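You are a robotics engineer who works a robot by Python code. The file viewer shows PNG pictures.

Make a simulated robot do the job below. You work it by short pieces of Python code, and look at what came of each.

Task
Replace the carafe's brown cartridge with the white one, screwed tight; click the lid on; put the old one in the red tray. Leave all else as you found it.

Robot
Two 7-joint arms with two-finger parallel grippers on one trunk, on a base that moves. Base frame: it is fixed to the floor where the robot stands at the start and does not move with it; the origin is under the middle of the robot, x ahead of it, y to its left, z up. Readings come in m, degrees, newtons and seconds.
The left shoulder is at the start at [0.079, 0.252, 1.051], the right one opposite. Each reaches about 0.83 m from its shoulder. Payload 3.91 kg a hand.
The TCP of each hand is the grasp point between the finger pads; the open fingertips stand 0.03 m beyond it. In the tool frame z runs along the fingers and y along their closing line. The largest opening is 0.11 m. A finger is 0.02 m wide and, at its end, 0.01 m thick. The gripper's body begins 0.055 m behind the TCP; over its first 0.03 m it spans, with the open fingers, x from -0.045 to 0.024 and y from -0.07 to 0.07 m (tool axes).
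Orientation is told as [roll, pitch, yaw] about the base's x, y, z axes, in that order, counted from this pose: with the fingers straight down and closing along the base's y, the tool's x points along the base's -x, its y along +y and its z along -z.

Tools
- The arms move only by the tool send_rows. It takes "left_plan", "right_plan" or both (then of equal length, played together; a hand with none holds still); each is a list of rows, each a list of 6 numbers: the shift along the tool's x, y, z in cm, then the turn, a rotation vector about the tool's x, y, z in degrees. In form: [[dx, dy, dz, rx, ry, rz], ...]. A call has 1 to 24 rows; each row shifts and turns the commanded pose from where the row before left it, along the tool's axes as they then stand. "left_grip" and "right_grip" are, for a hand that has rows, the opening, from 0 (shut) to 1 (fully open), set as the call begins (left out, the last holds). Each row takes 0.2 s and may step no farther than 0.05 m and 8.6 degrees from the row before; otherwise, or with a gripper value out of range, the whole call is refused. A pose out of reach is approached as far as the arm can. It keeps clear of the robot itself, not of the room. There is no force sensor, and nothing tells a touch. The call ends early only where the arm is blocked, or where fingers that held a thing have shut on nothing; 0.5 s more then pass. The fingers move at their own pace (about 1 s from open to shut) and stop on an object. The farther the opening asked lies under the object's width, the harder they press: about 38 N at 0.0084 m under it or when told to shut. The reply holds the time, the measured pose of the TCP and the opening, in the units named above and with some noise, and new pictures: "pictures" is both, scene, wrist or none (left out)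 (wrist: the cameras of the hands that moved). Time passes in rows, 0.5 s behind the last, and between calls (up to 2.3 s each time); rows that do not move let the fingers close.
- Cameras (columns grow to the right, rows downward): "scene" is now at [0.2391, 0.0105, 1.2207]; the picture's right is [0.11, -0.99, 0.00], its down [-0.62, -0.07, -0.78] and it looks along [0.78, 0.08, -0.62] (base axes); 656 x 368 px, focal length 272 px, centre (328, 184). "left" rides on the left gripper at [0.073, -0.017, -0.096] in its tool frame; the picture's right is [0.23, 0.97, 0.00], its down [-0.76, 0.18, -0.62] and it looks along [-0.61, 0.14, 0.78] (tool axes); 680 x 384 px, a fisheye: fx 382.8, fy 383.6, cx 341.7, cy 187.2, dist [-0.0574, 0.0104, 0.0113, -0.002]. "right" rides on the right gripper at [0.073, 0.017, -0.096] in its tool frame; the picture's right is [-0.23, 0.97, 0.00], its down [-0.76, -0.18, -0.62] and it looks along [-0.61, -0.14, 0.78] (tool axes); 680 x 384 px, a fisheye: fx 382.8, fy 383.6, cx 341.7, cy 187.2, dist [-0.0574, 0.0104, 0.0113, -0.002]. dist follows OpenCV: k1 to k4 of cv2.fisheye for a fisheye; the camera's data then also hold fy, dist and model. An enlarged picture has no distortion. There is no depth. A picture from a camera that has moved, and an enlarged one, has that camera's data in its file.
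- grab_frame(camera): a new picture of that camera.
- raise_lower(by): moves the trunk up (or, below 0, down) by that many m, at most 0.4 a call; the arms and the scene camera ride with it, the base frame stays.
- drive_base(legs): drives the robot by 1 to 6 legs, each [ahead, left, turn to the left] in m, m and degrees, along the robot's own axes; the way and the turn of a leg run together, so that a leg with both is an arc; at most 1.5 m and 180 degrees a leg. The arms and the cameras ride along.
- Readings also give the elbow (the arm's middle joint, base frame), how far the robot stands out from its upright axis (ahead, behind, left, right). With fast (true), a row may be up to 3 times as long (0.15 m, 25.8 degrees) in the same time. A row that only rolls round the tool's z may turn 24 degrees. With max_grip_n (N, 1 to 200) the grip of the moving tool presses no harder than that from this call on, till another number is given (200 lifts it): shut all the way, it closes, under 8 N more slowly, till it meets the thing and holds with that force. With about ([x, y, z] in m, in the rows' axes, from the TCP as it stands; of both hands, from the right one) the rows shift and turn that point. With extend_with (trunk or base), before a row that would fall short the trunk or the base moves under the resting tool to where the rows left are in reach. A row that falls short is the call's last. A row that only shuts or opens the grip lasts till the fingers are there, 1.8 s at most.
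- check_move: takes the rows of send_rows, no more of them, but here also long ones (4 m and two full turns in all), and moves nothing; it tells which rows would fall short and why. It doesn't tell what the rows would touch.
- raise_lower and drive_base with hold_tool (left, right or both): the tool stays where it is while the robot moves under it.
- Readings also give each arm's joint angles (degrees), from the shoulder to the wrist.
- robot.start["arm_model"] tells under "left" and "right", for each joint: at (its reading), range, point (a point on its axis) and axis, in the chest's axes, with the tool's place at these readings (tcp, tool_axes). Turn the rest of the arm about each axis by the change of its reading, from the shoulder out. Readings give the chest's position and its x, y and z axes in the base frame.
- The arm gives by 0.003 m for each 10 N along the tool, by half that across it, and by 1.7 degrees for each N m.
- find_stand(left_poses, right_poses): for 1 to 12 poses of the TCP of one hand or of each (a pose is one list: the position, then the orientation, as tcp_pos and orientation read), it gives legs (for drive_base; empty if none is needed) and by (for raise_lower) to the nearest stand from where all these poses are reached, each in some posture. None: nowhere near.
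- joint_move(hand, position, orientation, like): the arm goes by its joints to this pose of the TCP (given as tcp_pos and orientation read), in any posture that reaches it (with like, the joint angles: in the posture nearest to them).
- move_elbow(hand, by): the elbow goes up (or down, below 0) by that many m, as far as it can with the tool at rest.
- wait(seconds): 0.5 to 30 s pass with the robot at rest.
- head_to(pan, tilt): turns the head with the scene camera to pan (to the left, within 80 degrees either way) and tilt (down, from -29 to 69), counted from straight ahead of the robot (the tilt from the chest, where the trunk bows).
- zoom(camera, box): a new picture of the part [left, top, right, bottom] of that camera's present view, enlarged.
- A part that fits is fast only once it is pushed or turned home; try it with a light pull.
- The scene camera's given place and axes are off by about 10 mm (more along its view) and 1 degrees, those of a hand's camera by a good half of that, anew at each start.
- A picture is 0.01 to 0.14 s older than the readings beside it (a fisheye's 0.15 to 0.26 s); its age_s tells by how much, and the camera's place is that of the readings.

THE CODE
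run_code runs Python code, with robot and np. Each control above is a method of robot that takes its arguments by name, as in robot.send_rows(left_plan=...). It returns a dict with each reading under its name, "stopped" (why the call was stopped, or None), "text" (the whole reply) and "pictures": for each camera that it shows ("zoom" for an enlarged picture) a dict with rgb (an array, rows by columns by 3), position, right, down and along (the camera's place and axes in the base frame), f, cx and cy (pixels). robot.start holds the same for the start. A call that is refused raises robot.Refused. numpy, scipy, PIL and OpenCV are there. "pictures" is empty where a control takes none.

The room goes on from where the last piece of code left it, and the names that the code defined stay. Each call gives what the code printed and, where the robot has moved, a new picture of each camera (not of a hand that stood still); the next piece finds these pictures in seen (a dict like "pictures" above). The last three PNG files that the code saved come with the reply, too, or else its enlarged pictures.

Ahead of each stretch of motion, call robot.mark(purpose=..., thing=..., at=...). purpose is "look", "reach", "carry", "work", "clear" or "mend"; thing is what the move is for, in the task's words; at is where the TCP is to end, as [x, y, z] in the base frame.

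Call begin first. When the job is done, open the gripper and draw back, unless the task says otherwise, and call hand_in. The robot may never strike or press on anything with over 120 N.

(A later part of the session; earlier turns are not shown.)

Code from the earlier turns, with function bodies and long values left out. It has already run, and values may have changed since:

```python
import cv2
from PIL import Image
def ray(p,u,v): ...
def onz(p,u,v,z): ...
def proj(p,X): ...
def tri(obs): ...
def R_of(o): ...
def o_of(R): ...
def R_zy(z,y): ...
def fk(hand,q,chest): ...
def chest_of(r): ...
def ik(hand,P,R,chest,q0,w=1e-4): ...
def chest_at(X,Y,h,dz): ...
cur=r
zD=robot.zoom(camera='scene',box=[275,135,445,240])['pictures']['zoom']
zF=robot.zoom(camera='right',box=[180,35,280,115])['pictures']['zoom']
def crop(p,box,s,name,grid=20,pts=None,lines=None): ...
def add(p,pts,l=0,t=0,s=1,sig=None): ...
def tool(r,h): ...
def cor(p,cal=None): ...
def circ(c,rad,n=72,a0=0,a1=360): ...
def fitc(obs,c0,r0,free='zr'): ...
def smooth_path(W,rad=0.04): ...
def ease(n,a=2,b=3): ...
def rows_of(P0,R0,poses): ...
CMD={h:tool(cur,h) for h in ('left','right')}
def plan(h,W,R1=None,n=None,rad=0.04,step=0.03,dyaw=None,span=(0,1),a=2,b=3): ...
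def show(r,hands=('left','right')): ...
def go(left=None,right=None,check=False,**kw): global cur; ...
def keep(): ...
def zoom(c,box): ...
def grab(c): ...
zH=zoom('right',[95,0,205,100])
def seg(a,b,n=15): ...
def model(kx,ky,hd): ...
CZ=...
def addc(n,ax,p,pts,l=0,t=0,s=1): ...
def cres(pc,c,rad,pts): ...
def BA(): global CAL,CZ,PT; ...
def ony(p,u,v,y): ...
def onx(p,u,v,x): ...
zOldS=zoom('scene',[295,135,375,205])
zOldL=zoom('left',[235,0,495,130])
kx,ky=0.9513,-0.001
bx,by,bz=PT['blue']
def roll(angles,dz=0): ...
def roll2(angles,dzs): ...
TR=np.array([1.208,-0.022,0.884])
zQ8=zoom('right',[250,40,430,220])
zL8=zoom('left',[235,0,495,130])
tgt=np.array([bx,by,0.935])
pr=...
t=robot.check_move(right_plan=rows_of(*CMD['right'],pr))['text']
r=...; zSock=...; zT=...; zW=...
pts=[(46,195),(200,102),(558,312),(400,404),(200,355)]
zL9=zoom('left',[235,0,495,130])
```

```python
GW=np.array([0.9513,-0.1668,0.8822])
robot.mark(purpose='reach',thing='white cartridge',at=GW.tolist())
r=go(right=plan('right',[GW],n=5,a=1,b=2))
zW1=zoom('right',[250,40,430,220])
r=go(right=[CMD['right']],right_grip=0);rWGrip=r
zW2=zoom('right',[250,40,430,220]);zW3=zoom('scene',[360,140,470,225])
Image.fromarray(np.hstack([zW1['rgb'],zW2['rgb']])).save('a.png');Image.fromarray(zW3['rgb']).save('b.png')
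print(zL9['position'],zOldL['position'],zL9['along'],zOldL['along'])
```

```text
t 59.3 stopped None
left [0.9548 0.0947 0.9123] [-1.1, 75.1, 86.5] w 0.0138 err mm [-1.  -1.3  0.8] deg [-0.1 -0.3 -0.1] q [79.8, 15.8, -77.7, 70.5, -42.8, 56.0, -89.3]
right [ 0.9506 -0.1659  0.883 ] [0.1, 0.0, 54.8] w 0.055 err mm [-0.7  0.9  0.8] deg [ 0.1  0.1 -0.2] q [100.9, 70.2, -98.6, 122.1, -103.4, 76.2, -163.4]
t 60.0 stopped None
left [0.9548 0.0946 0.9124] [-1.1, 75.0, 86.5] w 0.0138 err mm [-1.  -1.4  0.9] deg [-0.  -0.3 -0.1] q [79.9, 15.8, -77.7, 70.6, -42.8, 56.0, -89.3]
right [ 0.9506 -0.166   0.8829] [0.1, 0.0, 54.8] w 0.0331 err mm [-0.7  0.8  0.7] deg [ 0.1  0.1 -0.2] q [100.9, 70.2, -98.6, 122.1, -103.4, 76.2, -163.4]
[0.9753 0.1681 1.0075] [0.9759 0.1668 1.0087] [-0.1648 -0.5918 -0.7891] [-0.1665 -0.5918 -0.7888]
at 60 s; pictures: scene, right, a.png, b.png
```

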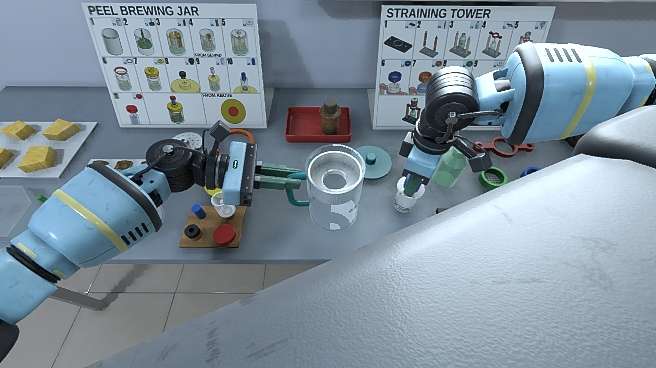

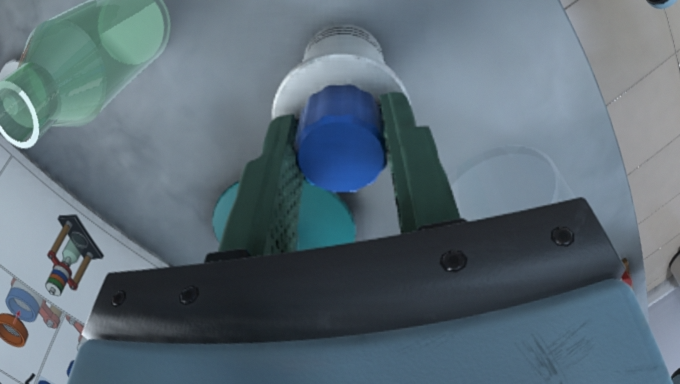

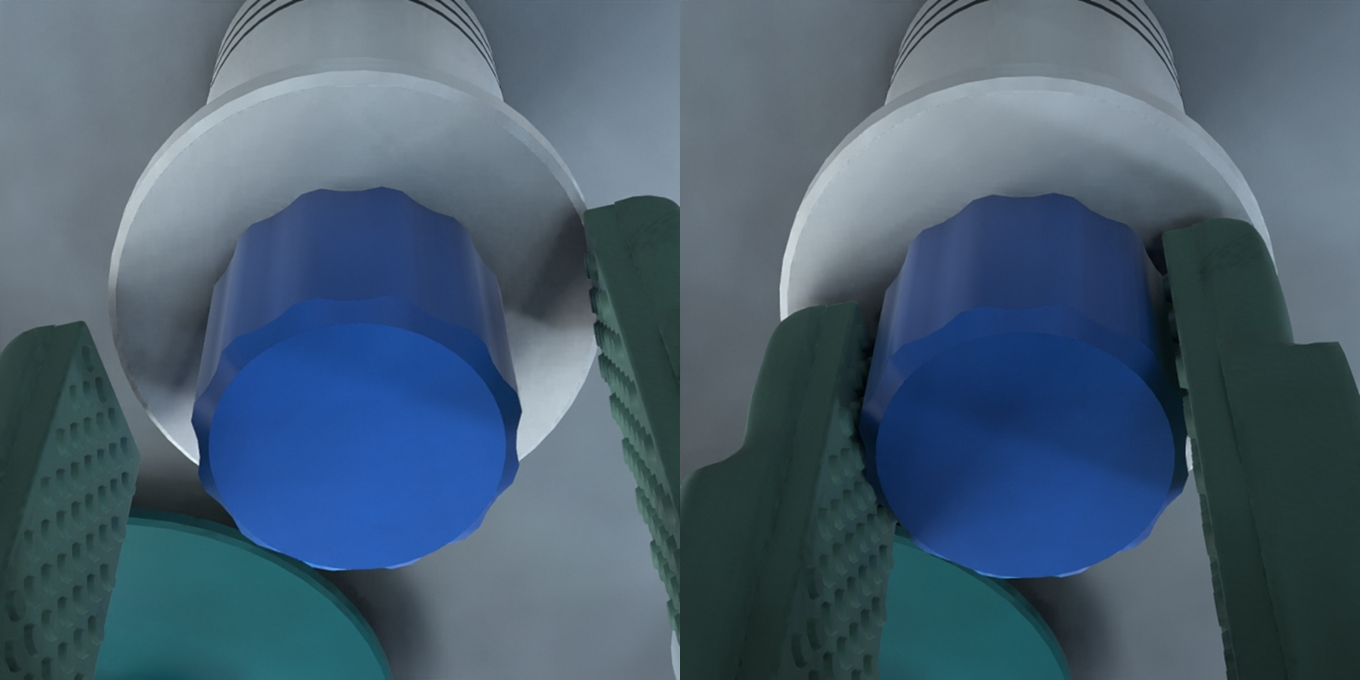

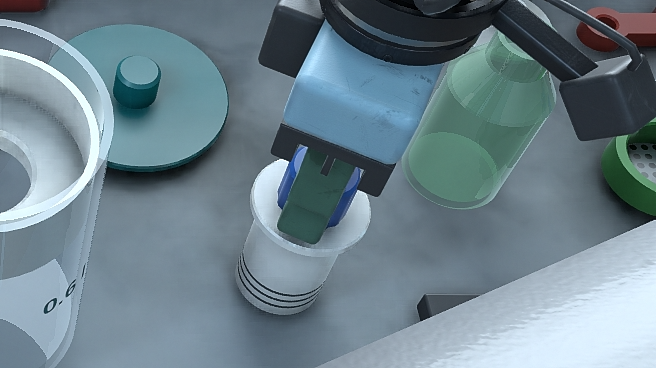

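```python
tgt=np.array([0.9507,-0.0019,1.013])
robot.mark(purpose='carry',thing='white cartridge',at=tgt.tolist())
pr=plan('right',[[GW[0],GW[1]+.01,1.075],[tgt[0],tgt[1],1.08],tgt],dyaw=20,rad=[0.07,0.04],span=(0.45,0.95),step=0.035)
t=robot.check_move(right_plan=rows_of(*CMD['right'],pr))['text'];print(len(pr),t)
for P,R in pr: print(P,np.hypot(P[0]-kx,P[1]-ky).round(3),(P[2]-.107).round(3))
if t.startswith('every'):
    r=go(right=pr)
    zX=zoom('right',[260,0,430,130]);zY=zoom('scene',[295,135,375,205]);zZ=zoom('left',[235,0,495,130])
```

```text
14 every row is in reach
[ 0.9513 -0.1662  0.8931] 0.165 0.786
[ 0.9513 -0.1651  0.9148] 0.164 0.808
[ 0.9513 -0.1634  0.9474] 0.162 0.84
[ 0.9513 -0.1617  0.98  ] 0.161 0.873
[ 0.9513 -0.1598  1.0126] 0.159 0.906
[ 0.9513 -0.1508  1.0438] 0.15 0.937
[ 0.9512 -0.1284  1.0669] 0.127 0.96
[ 0.9511 -0.0974  1.0764] 0.096 0.969
[ 0.9509 -0.0648  1.078 ] 0.064 0.971
[ 0.9508 -0.0322  1.0783] 0.031 0.971
[ 0.9507 -0.006   1.0614] 0.005 0.954
[ 0.9507 -0.0019  1.0375] 0.001 0.93
[ 0.9507 -0.0019  1.0212] 0.001 0.914
[ 0.9507 -0.0019  1.013 ] 0.001 0.906
t 63.2 stopped None
left [0.9549 0.0946 0.9123] [-1.1, 75.0, 86.5] w 0.0138 err mm [-0.9 -1.4  0.8] deg [-0.  -0.3 -0.1] q [79.6, 15.7, -77.7, 70.3, -42.8, 56.1, -89.5]
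right [ 0.9507 -0.0013  1.0141] [0.1, 0.1, 74.8] w 0.0326 err mm [0.  0.6 1.1] deg [-0.1  0.1 -0.2] q [115.0, 43.2, -90.9, 115.1, -87.0, 90.5, -165.2]
at 63 s; pictures: scene, right, 128_zoom.png, 129_zoom.png, 130_zoom.png
```

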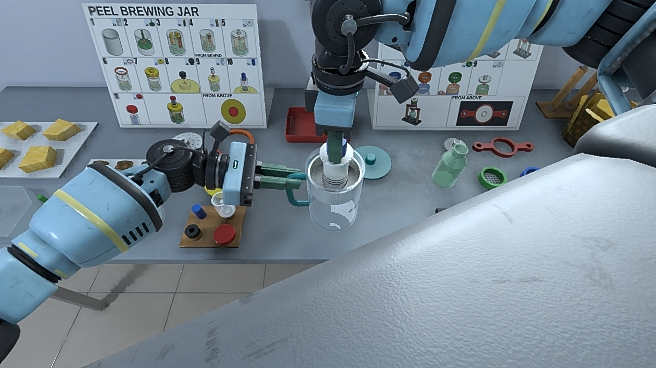

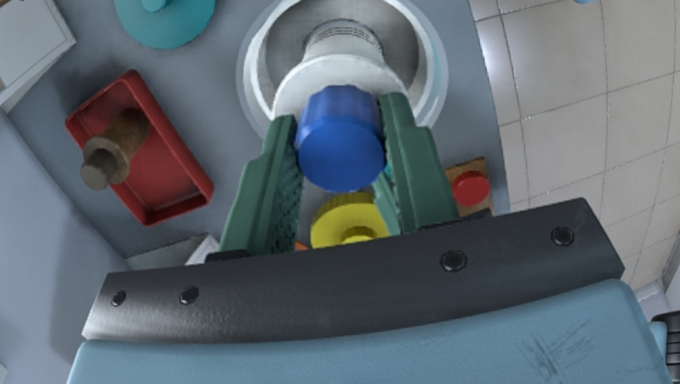

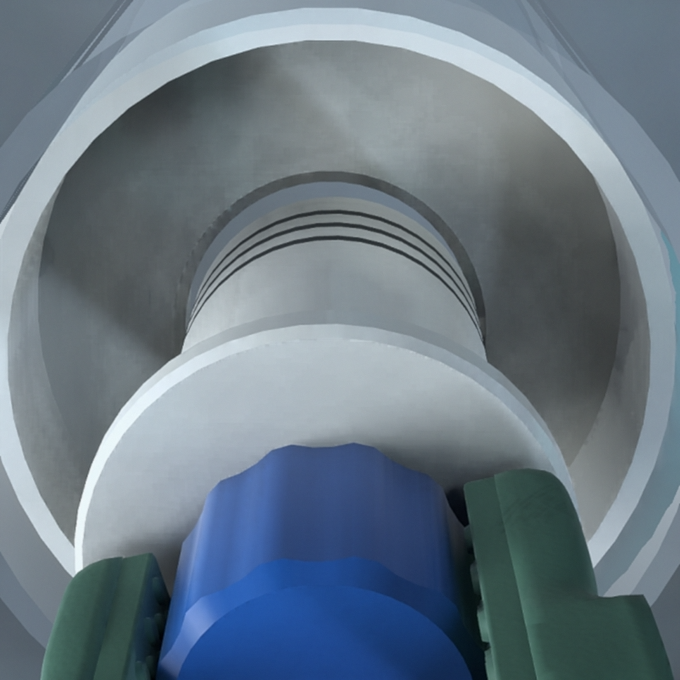

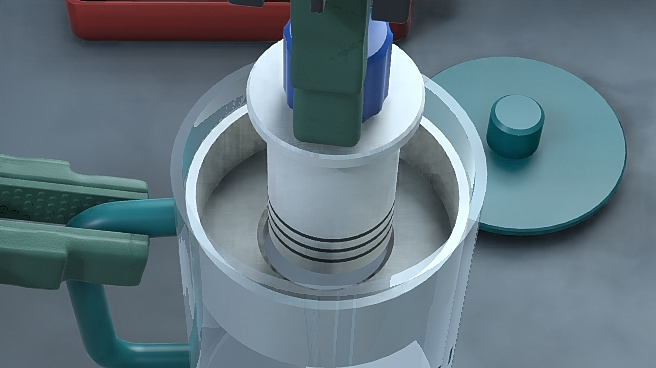

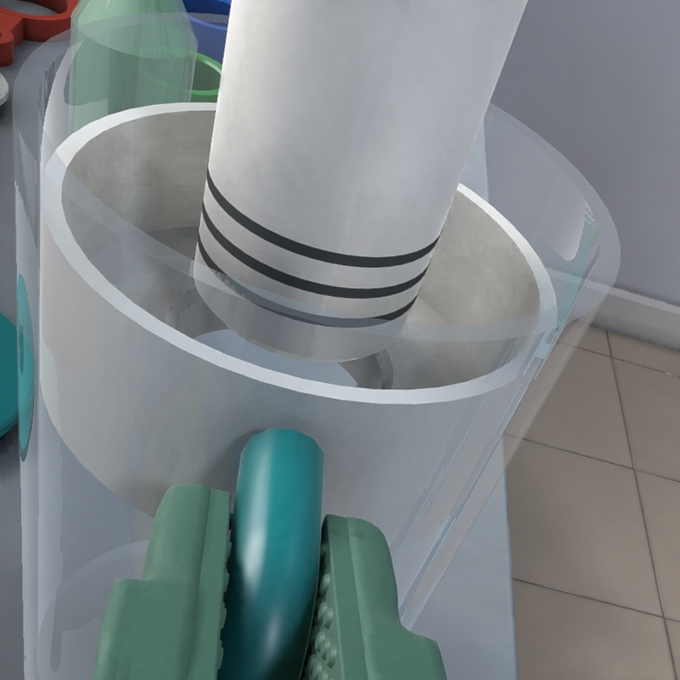

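```python
tgt=np.array([0.9507,-0.0015,0.9425])
robot.mark(purpose='carry',thing='white cartridge',at=tgt.tolist())
R=CMD['right'][1]
r=go(right=[(np.array([tgt[0],tgt[1],z]),R) for z in (1.008,1.001,.991,.978,.964,.953,.946,.9425)])
zQ9=zoom('right',[250,40,430,220]);zL9=zoom('left',[235,0,495,130])
Image.fromarray(np.hstack([zQ9['rgb'],zL9['rgb']])).save('a.png')
```

```text
t 65.1 stopped None
left [0.9545 0.0946 0.9123] [-1.3, 75.0, 86.2] w 0.0138 err mm [-1.3 -1.4  0.8] deg [-0.  -0.3 -0.2] q [79.6, 15.6, -77.7, 70.1, -42.7, 56.2, -89.6]
right [0.9509 0.0004 0.9425] [-0.2, 0.0, 74.9] w 0.0326 err mm [0.2 1.9 0. ] deg [-0.1 -0.2 -0.1] q [107.7, 42.7, -94.7, 114.3, -95.8, 84.8, -165.1]
at 65 s; pictures: scene, right, a.png
```

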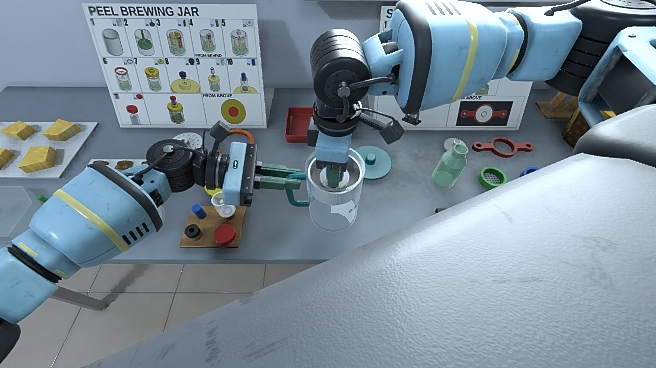

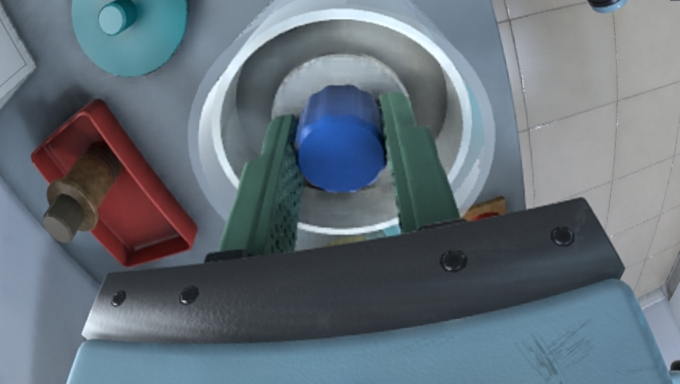

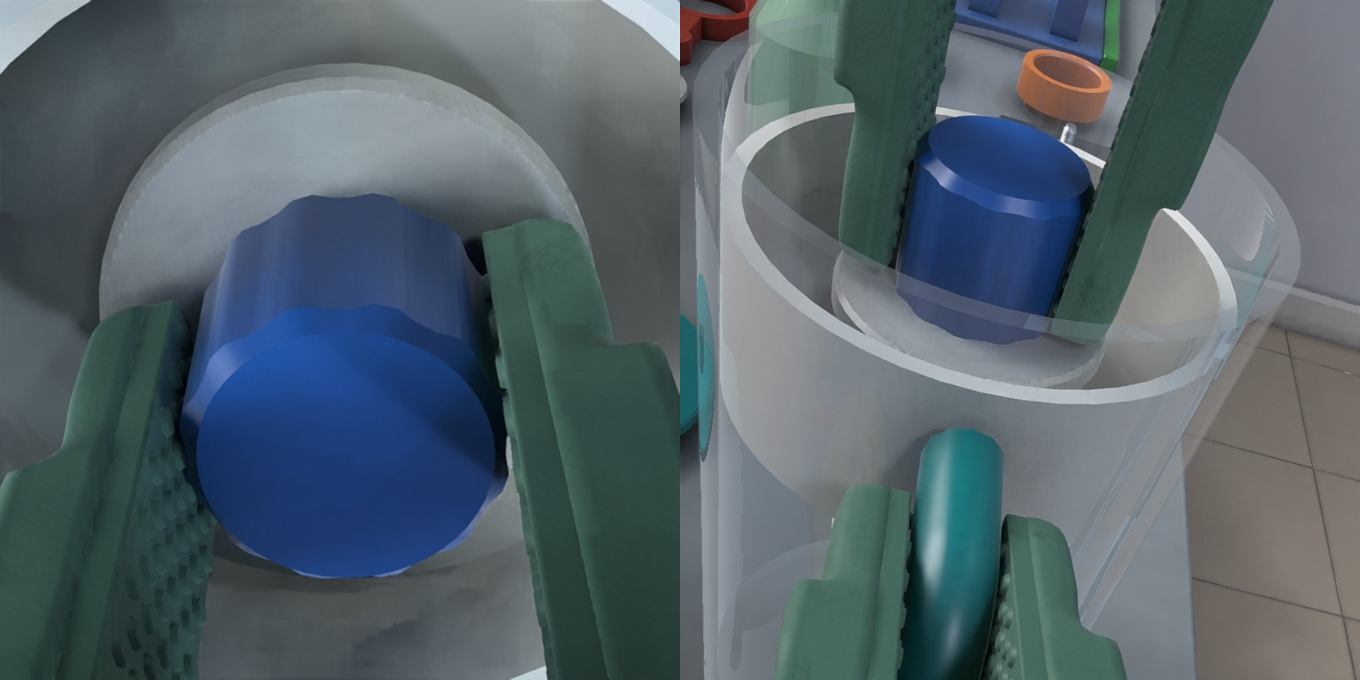

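```python
P=np.array([0.9507,-0.0020,0.9388])
robot.mark(purpose='work',thing='white cartridge',at=(P-[0,0,.003]).tolist())
r=go(right=[(P,CMD['right'][1])])
zQa=zoom('right',[250,40,430,220]);zLa=zoom('left',[235,0,495,130])
r=go(right=roll([-6,-12,-18]+[-21]*13+[-11,-5],-0.003))
zQb=zoom('right',[250,40,430,220]);zLb=zoom('left',[235,0,495,130])
Image.fromarray(np.vstack([np.hstack([zQa['rgb'],zQb['rgb']]),np.hstack([zLa['rgb'],zLb['rgb']])])).save('a.png')
```

```text
t 65.5 stopped None
left [0.9545 0.0946 0.9123] [-1.3, 75.0, 86.2] w 0.0138 err mm [-1.3 -1.4  0.8] deg [-0.  -0.3 -0.2] q [79.6, 15.6, -77.7, 70.1, -42.7, 56.3, -89.6]
right [0.9508 0.0004 0.9425] [-0.3, 0.0, 74.9] w 0.0326 err mm [0.1 2.4 3.7] deg [-0.1 -0.3 -0.1] q [107.6, 42.7, -94.6, 114.4, -95.9, 84.7, -165.1]
t 69.5 stopped None
left [0.9544 0.0946 0.9123] [-1.2, 75.0, 86.3] w 0.0138 err mm [-1.4 -1.4  0.8] deg [-0.  -0.3 -0.2] q [79.8, 15.7, -77.7, 70.3, -42.8, 56.1, -89.4]
right [0.9507 0.0001 0.9405] [-0.2, 0.2, 110.0] w 0.0326 err mm [0.  2.1 4.7] deg [-0.1 -0.3  0. ] q [97.9, 42.7, -83.0, 114.4, -100.4, 91.9, 158.6]
at 69 s; pictures: scene, right, a.png
```

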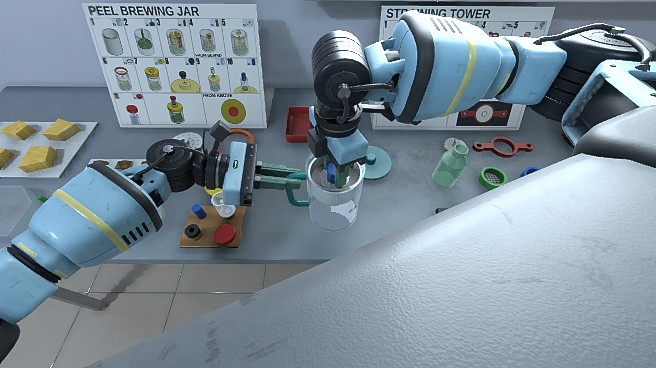

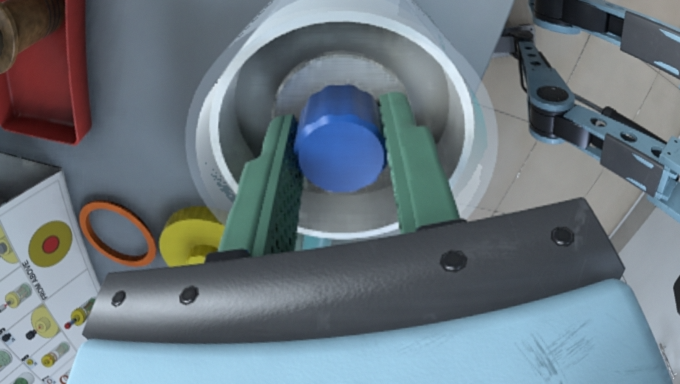

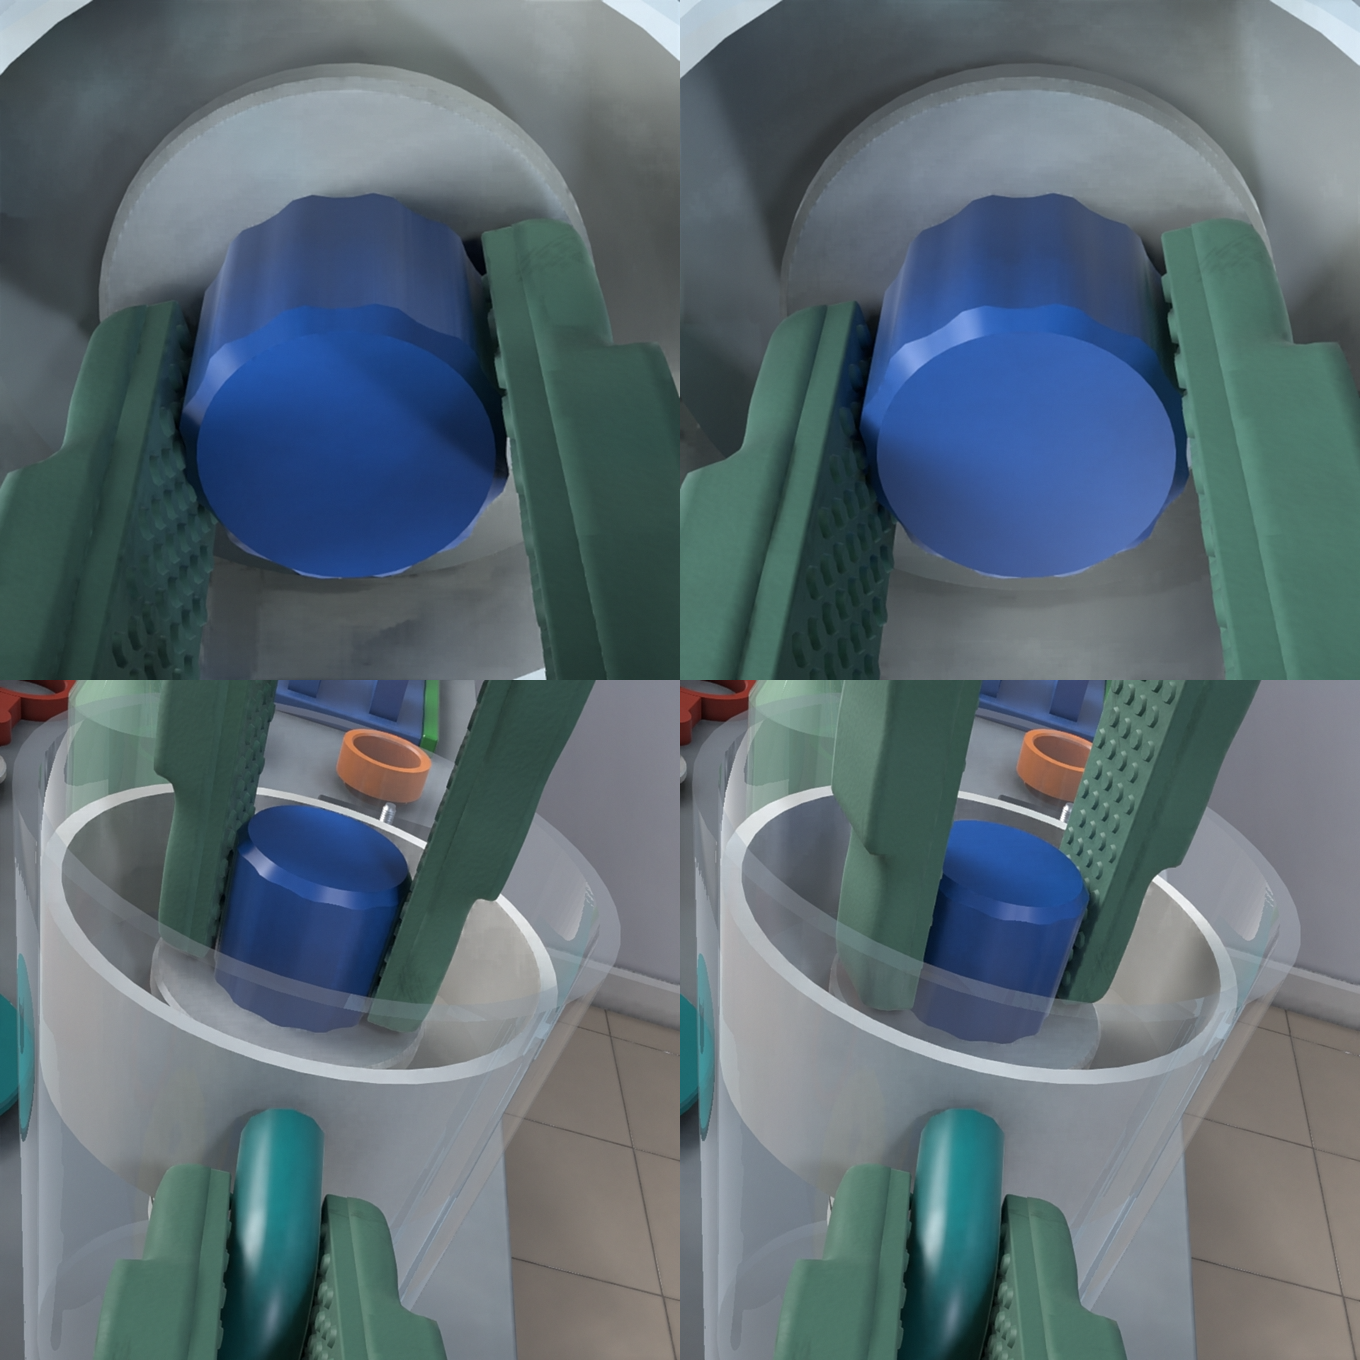

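```python
P=np.array([0.9507,-0.0016,0.9405])
robot.mark(purpose='work',thing='white cartridge',at=(P-[0,0,.003]).tolist())
r=go(right=[(P,CMD['right'][1])],right_grip=0.42)
r=go(right=roll([10,18]+[23.5]*9+[20,10.5]))
r=go(right=[CMD['right']],right_grip=0)
zQa=zoom('right',[250,40,430,220]);zLa=zoom('left',[235,0,495,130])
r=go(right=roll([-7,-14]+[-21]*11+[-12,-6],-0.0032))
zQb=zoom('right',[250,40,430,220]);zLb=zoom('left',[235,0,495,130])
Image.fromarray(np.vstack([np.hstack([zQa['rgb'],zQb['rgb']]),np.hstack([zLa['rgb'],zLb['rgb']])])).save('a.png')
```

```text
t 70.2 stopped None
left [0.9546 0.0946 0.9124] [-1.2, 75.0, 86.2] w 0.0138 err mm [-1.2 -1.4  0.9] deg [-0.  -0.3 -0.3] q [79.8, 15.7, -77.7, 70.4, -42.8, 56.2, -89.4]
right [ 0.9507 -0.0016  0.9411] [-0.2, 0.2, 110.0] w 0.047 err mm [0.  0.  0.6] deg [-0.1 -0.3  0. ] q [97.9, 42.9, -82.9, 114.7, -100.4, 92.0, 158.7]
t 73.3 stopped None
left [0.9547 0.0945 0.9124] [-1.2, 75.0, 86.3] w 0.0138 err mm [-1.1 -1.5  0.9] deg [-0.  -0.3 -0.2] q [80.0, 15.8, -77.7, 70.6, -42.8, 56.0, -89.2]
right [ 0.9511 -0.0018  0.9413] [0.1, -0.1, 20.1] w 0.047 err mm [ 0.4 -0.2  0.8] deg [ 0.1 -0.1  0.1] q [107.0, 43.2, -93.6, 114.5, -96.2, 84.9, -110.8]
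t 74.0 stopped None
left [0.9547 0.0943 0.9123] [-1.1, 75.1, 86.5] w 0.0138 err mm [-1.1 -1.7  0.8] deg [-0.1 -0.3 -0.1] q [79.9, 15.8, -77.7, 70.6, -42.8, 56.0, -89.2]
right [0.9514 0.0001 0.9413] [0.3, -0.3, 19.6] w 0.0329 err mm [0.7 1.7 0.8] deg [ 0.4 -0.2 -0.4] q [106.9, 43.1, -93.5, 114.5, -96.2, 84.9, -110.3]
t 77.4 stopped None
left [0.9548 0.0943 0.9123] [-0.9, 75.1, 86.6] w 0.0138 err mm [-1.  -1.7  0.8] deg [-0.1 -0.2 -0.2] q [79.7, 15.6, -77.7, 70.3, -42.8, 56.2, -89.4]
right [ 0.9517 -0.001   0.9392] [0.2, -0.1, 109.9] w 0.0329 err mm [1.  0.6 1.9] deg [ 0.   0.2 -0.1] q [97.5, 42.6, -82.9, 114.1, -100.3, 91.9, 158.4]
at 77 s; pictures: scene, a.png
```

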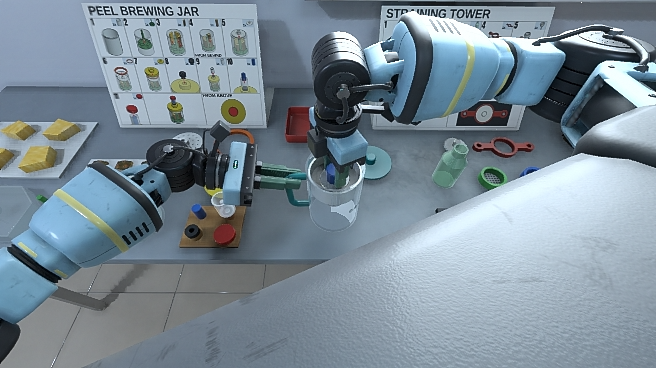

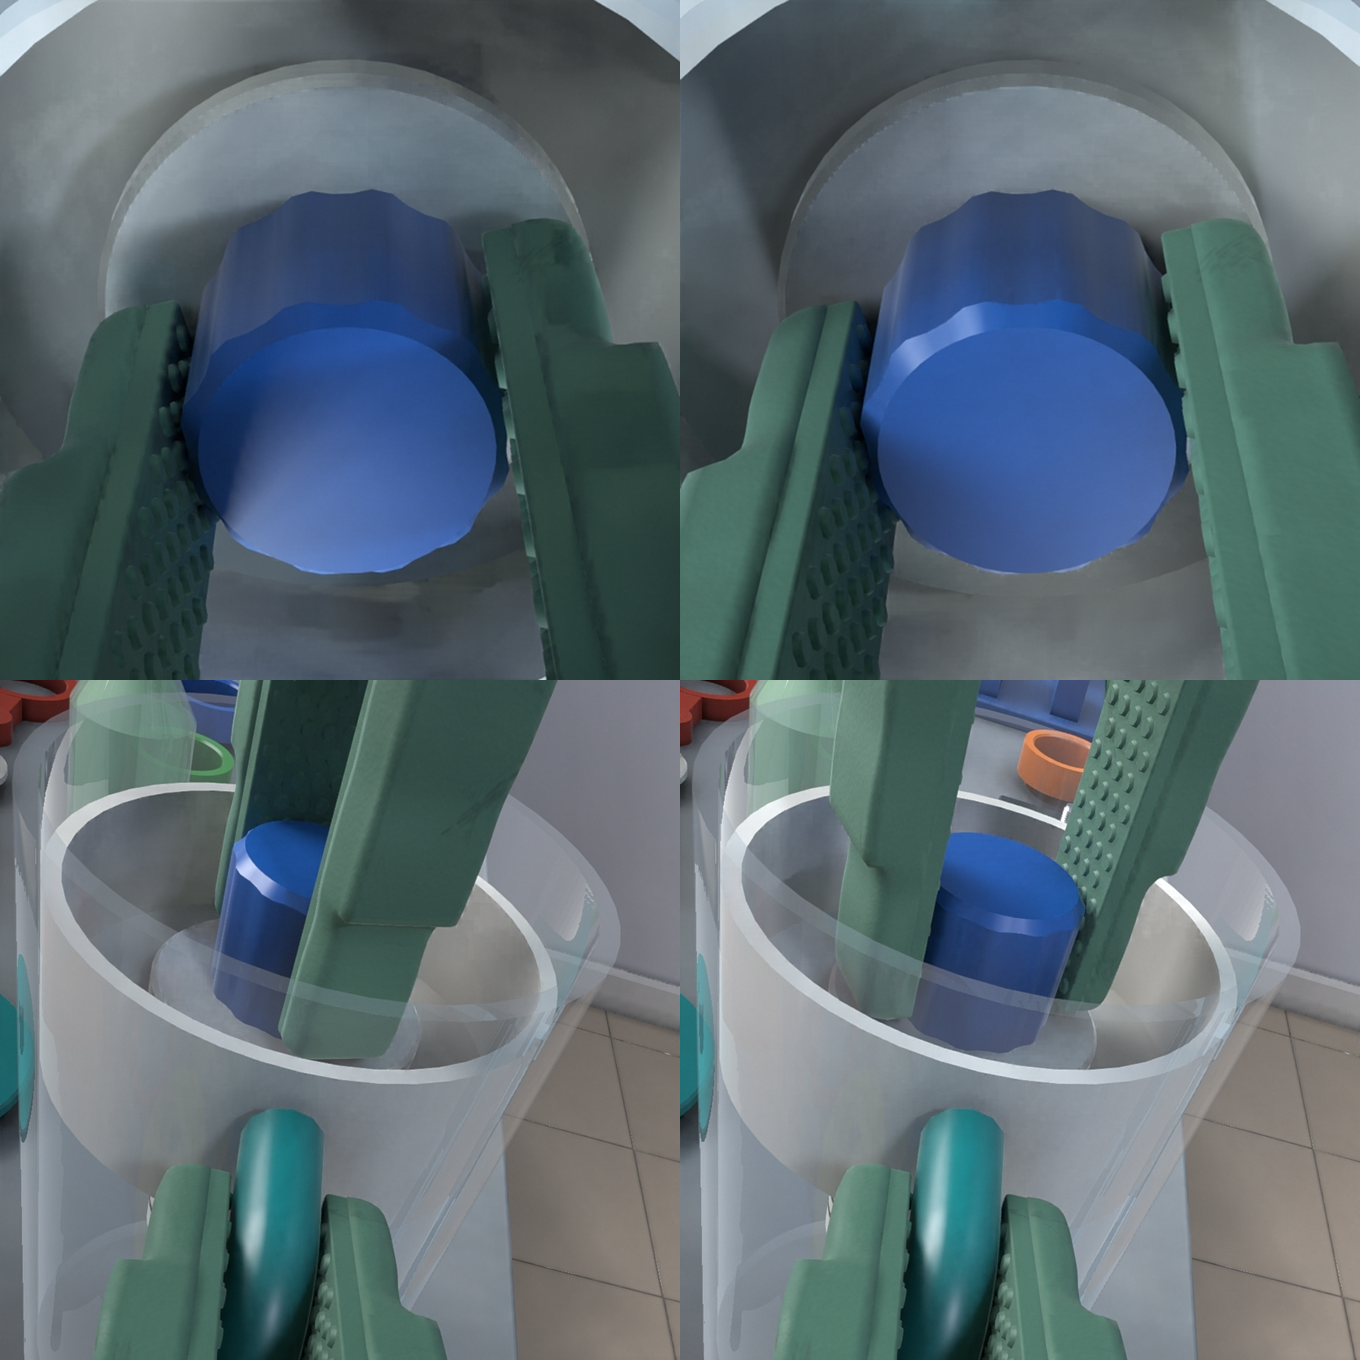

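```python
P=np.array([0.9505,-0.0018,0.9387])
robot.mark(purpose='work',thing='white cartridge',at=(P-[0,0,.002]).tolist())
r=go(right=[(P,CMD['right'][1])],right_grip=0.42)
r=go(right=roll([10,18]+[23]*7+[14,7]))
r=go(right=[CMD['right']],right_grip=0)
zQa=zoom('right',[250,40,430,220]);zLa=zoom('left',[235,0,495,130])
r=go(right=roll([-7,-14,-20,-20,-20,-17,-13,-10,-8,-6],-0.0018))
zQb=zoom('right',[250,40,430,220]);zLb=zoom('left',[235,0,495,130])
Image.fromarray(np.vstack([np.hstack([zQa['rgb'],zQb['rgb']]),np.hstack([zLa['rgb'],zLb['rgb']])])).save('a.png')
```

```text
t 78.2 stopped None
left [0.9547 0.0943 0.9123] [-0.8, 75.1, 86.6] w 0.0138 err mm [-1.1 -1.7  0.8] deg [-0.1 -0.2 -0.3] q [79.7, 15.6, -77.7, 70.2, -42.7, 56.3, -89.5]
right [ 0.9494 -0.0005  0.9395] [0.2, -0.1, 109.9] w 0.0459 err mm [-1.1  1.3  0.8] deg [ 0.   0.2 -0.1] q [97.6, 42.6, -82.9, 114.3, -100.2, 92.0, 158.6]
t 80.8 stopped None
left [0.9547 0.0944 0.9123] [-0.9, 75.1, 86.7] w 0.0138 err mm [-1.1 -1.6  0.8] deg [-0.1 -0.2 -0.1] q [79.8, 15.7, -77.7, 70.3, -42.8, 56.1, -89.4]
right [ 0.9498 -0.0005  0.9396] [-0.1, -0.3, -39.6] w 0.0459 err mm [-0.7  1.3  0.9] deg [-0.3 -0.2  0.4] q [104.3, 42.8, -90.9, 114.4, -97.4, 87.0, -50.8]
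t 81.5 stopped None
left [0.9547 0.0943 0.9123] [-0.8, 75.1, 86.7] w 0.0138 err mm [-1.1 -1.7  0.8] deg [-0.1 -0.2 -0.2] q [79.8, 15.6, -77.7, 70.3, -42.8, 56.1, -89.4]
right [0.9507 0.0003 0.9397] [0.0, -0.2, -40.1] w 0.0332 err mm [0.2 2.1 1. ] deg [-0.1 -0.2 -0.1] q [104.2, 42.8, -90.8, 114.4, -97.5, 87.0, -50.5]
t 84.0 stopped None
left [0.9568 0.0947 0.9127] [-1.2, 75.1, 85.4] w 0.0138 err mm [ 1.  -1.3  1.2] deg [-0.1 -0.3 -1.1] q [80.0, 15.3, -77.6, 69.6, -42.6, 57.2, -89.9]
right [ 0.9503 -0.0002  0.9386] [-0.1, -0.2, -173.8] w 0.033 err mm [-0.2  1.6  1.7] deg [0.1 0.2 1.2] q [100.3, 42.9, -86.0, 114.4, -99.1, 89.9, 82.7]
at 84 s; pictures: scene, right, a.png
```

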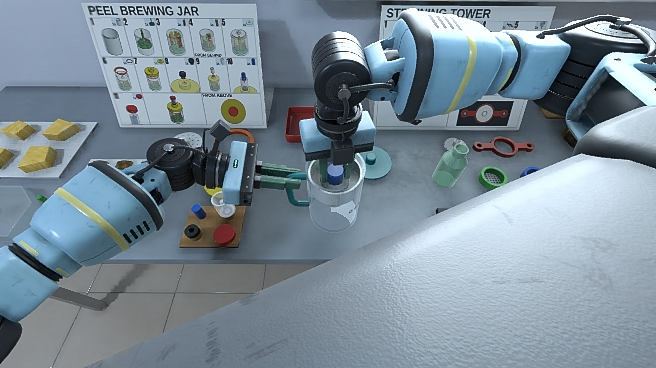

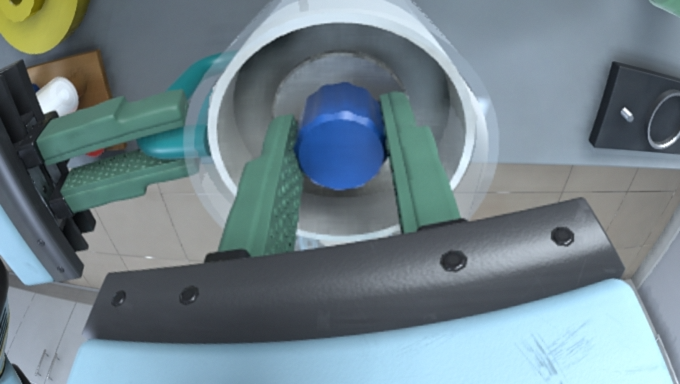

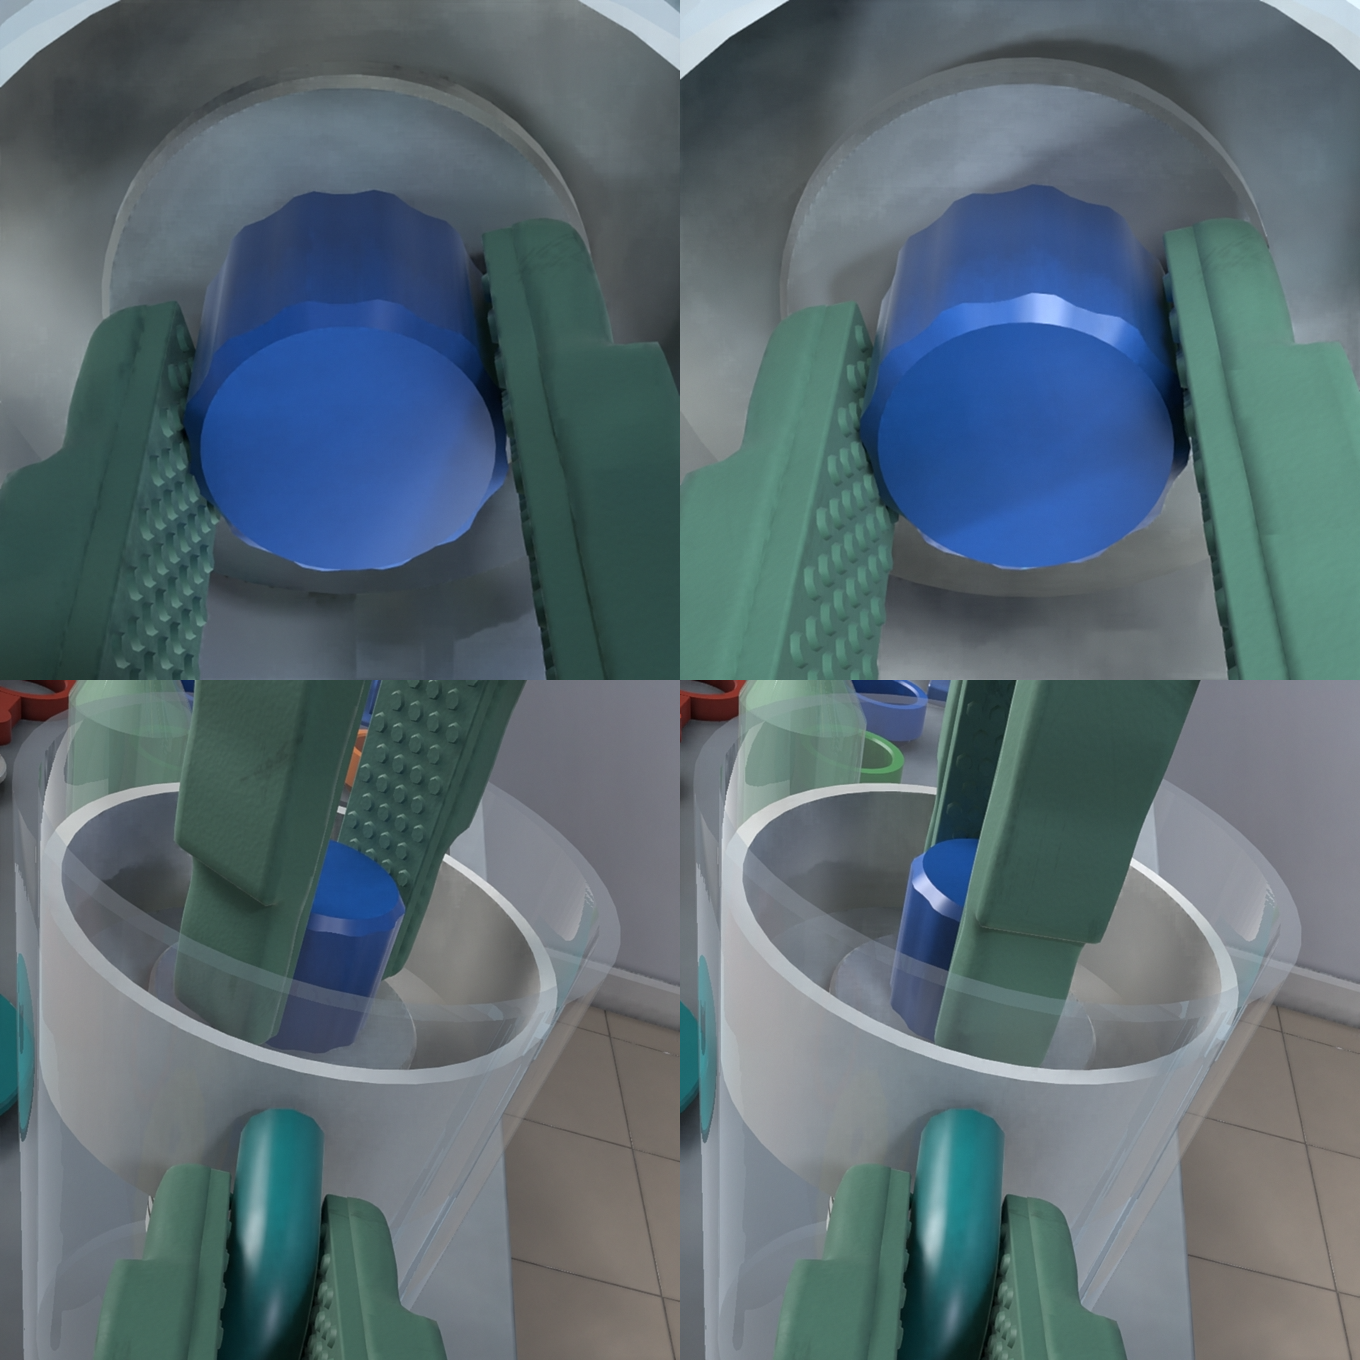

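```python
zSa=zoom('scene',[305,145,365,200])
robot.mark(purpose='work',thing='white cartridge',at=CMD['right'][0].tolist())
r=go(right=roll([-5,-5,-4]))
zQc=zoom('right',[250,40,430,220]);zLc=zoom('left',[235,0,495,130]);zSb=zoom('scene',[305,145,365,200])
P,R=CMD['right']
r=go(right=[(P+[0,0,.0025],R),(P+[0,0,.0048],R)])
zLe=zoom('left',[235,0,495,130])
cr=lambda z:cv2.resize(z['rgb'][120:400,140:420],None,fx=680/280,fy=680/280,interpolation=cv2.INTER_CUBIC)
Image.fromarray(np.hstack([zQb['rgb'],zQc['rgb']])).save('a.png');Image.fromarray(np.hstack([cr(zLb),cr(zLc),cr(zLe)])).save('b.png');Image.fromarray(np.hstack([zSa['rgb'],zSb['rgb']])).save('c.png')
```

```text
t 85.0 stopped None
left [0.9566 0.0947 0.9127] [-1.5, 75.1, 85.3] w 0.0138 err mm [ 0.8 -1.3  1.2] deg [-0.1 -0.4 -1. ] q [79.8, 15.2, -77.6, 69.5, -42.6, 57.1, -90.0]
right [ 0.9502 -0.0003  0.9384] [-0.1, 0.0, 172.1] w 0.033 err mm [-0.3  1.5  1.5] deg [ 0.1 -0.   1.1] q [100.2, 43.0, -86.2, 114.5, -99.2, 89.7, 96.8]
t 85.7 stopped None
left [0.9568 0.0946 0.9129] [-0.8, 75.1, 85.8] w 0.0138 err mm [ 1.  -1.4  1.4] deg [-0.1 -0.2 -1.1] q [79.9, 15.3, -77.6, 69.7, -42.6, 57.1, -89.7]
right [ 0.9504 -0.0004  0.9386] [0.0, -0.3, 172.0] w 0.0326 err mm [-0.1  1.4 -3.1] deg [0.  0.3 1. ] q [100.3, 43.0, -86.1, 114.4, -99.0, 89.8, 96.8]
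at 86 s; pictures: scene, right, a.png, c.png
```

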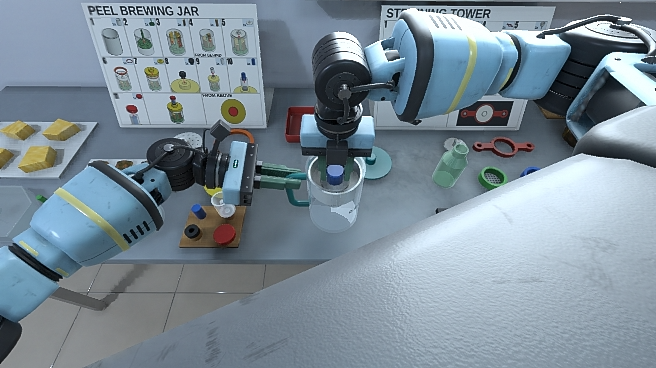

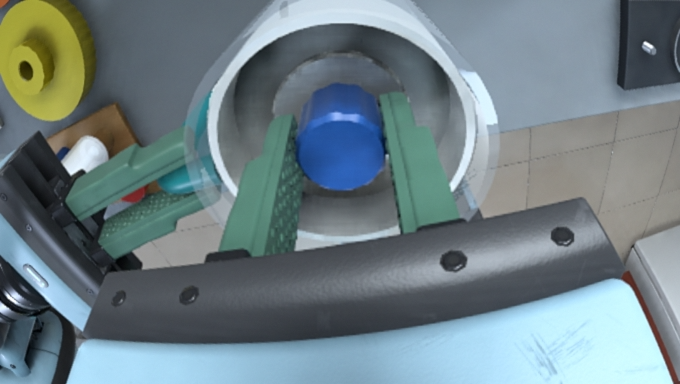

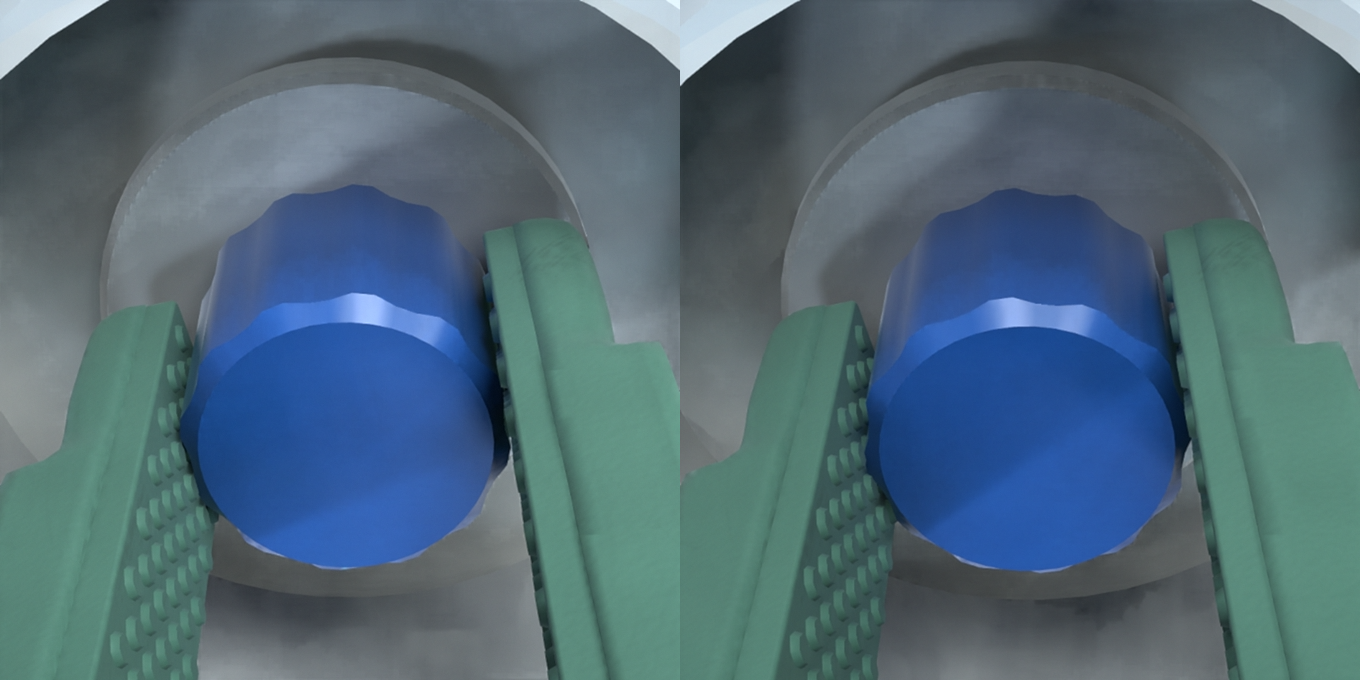

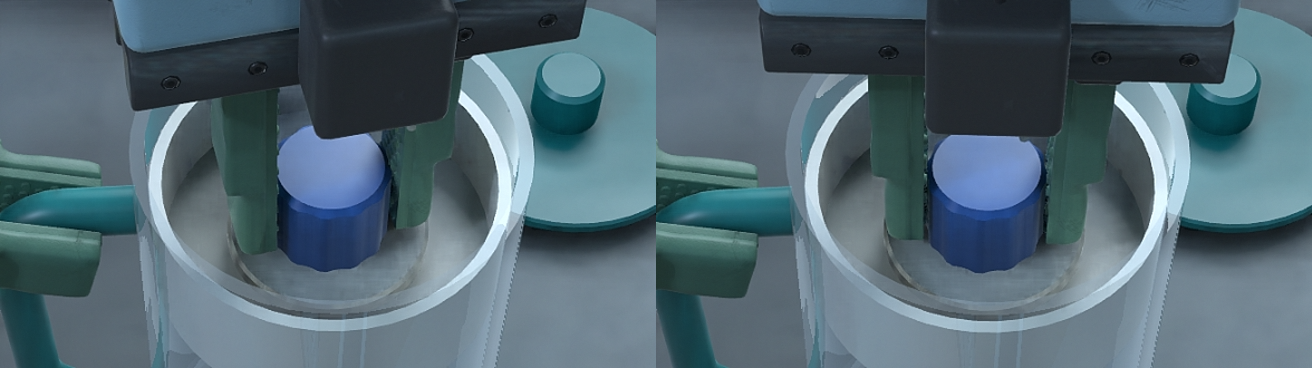

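```python
zQd=zoom('right',[250,40,430,220]);zSc=zoom('scene',[320,158,350,190]);ra=cur
robot.mark(purpose='work',thing='white cartridge',at=(CMD['right'][0]-[0,0,.004]).tolist())
r=go(right=roll2([-3,-7,-7,-5.5],[-.004,0,0,0]))
zQe=zoom('right',[250,40,430,220]);zSd=zoom('scene',[320,158,350,190])
Image.fromarray(np.hstack([zQd['rgb'],zQe['rgb']])).save('a.png');Image.fromarray(np.hstack([zSc['rgb'],zSd['rgb']])).save('c.png')
```

```text
t 86.9 stopped None
left [0.9565 0.0949 0.9127] [-1.8, 75.1, 84.6] w 0.0138 err mm [ 0.7 -1.1  1.2] deg [-0.1 -0.5 -1.4] q [79.9, 15.2, -77.6, 69.3, -42.5, 57.5, -90.2]
right [ 0.9511 -0.0014  0.9385] [0.1, 0.1, 149.9] w 0.0328 err mm [0.6 0.4 0.8] deg [-0.1 -0.   1.4] q [98.9, 42.9, -84.5, 114.4, -99.8, 90.8, 118.8]
at 87 s; pictures: scene, right, a.png, c.png
```

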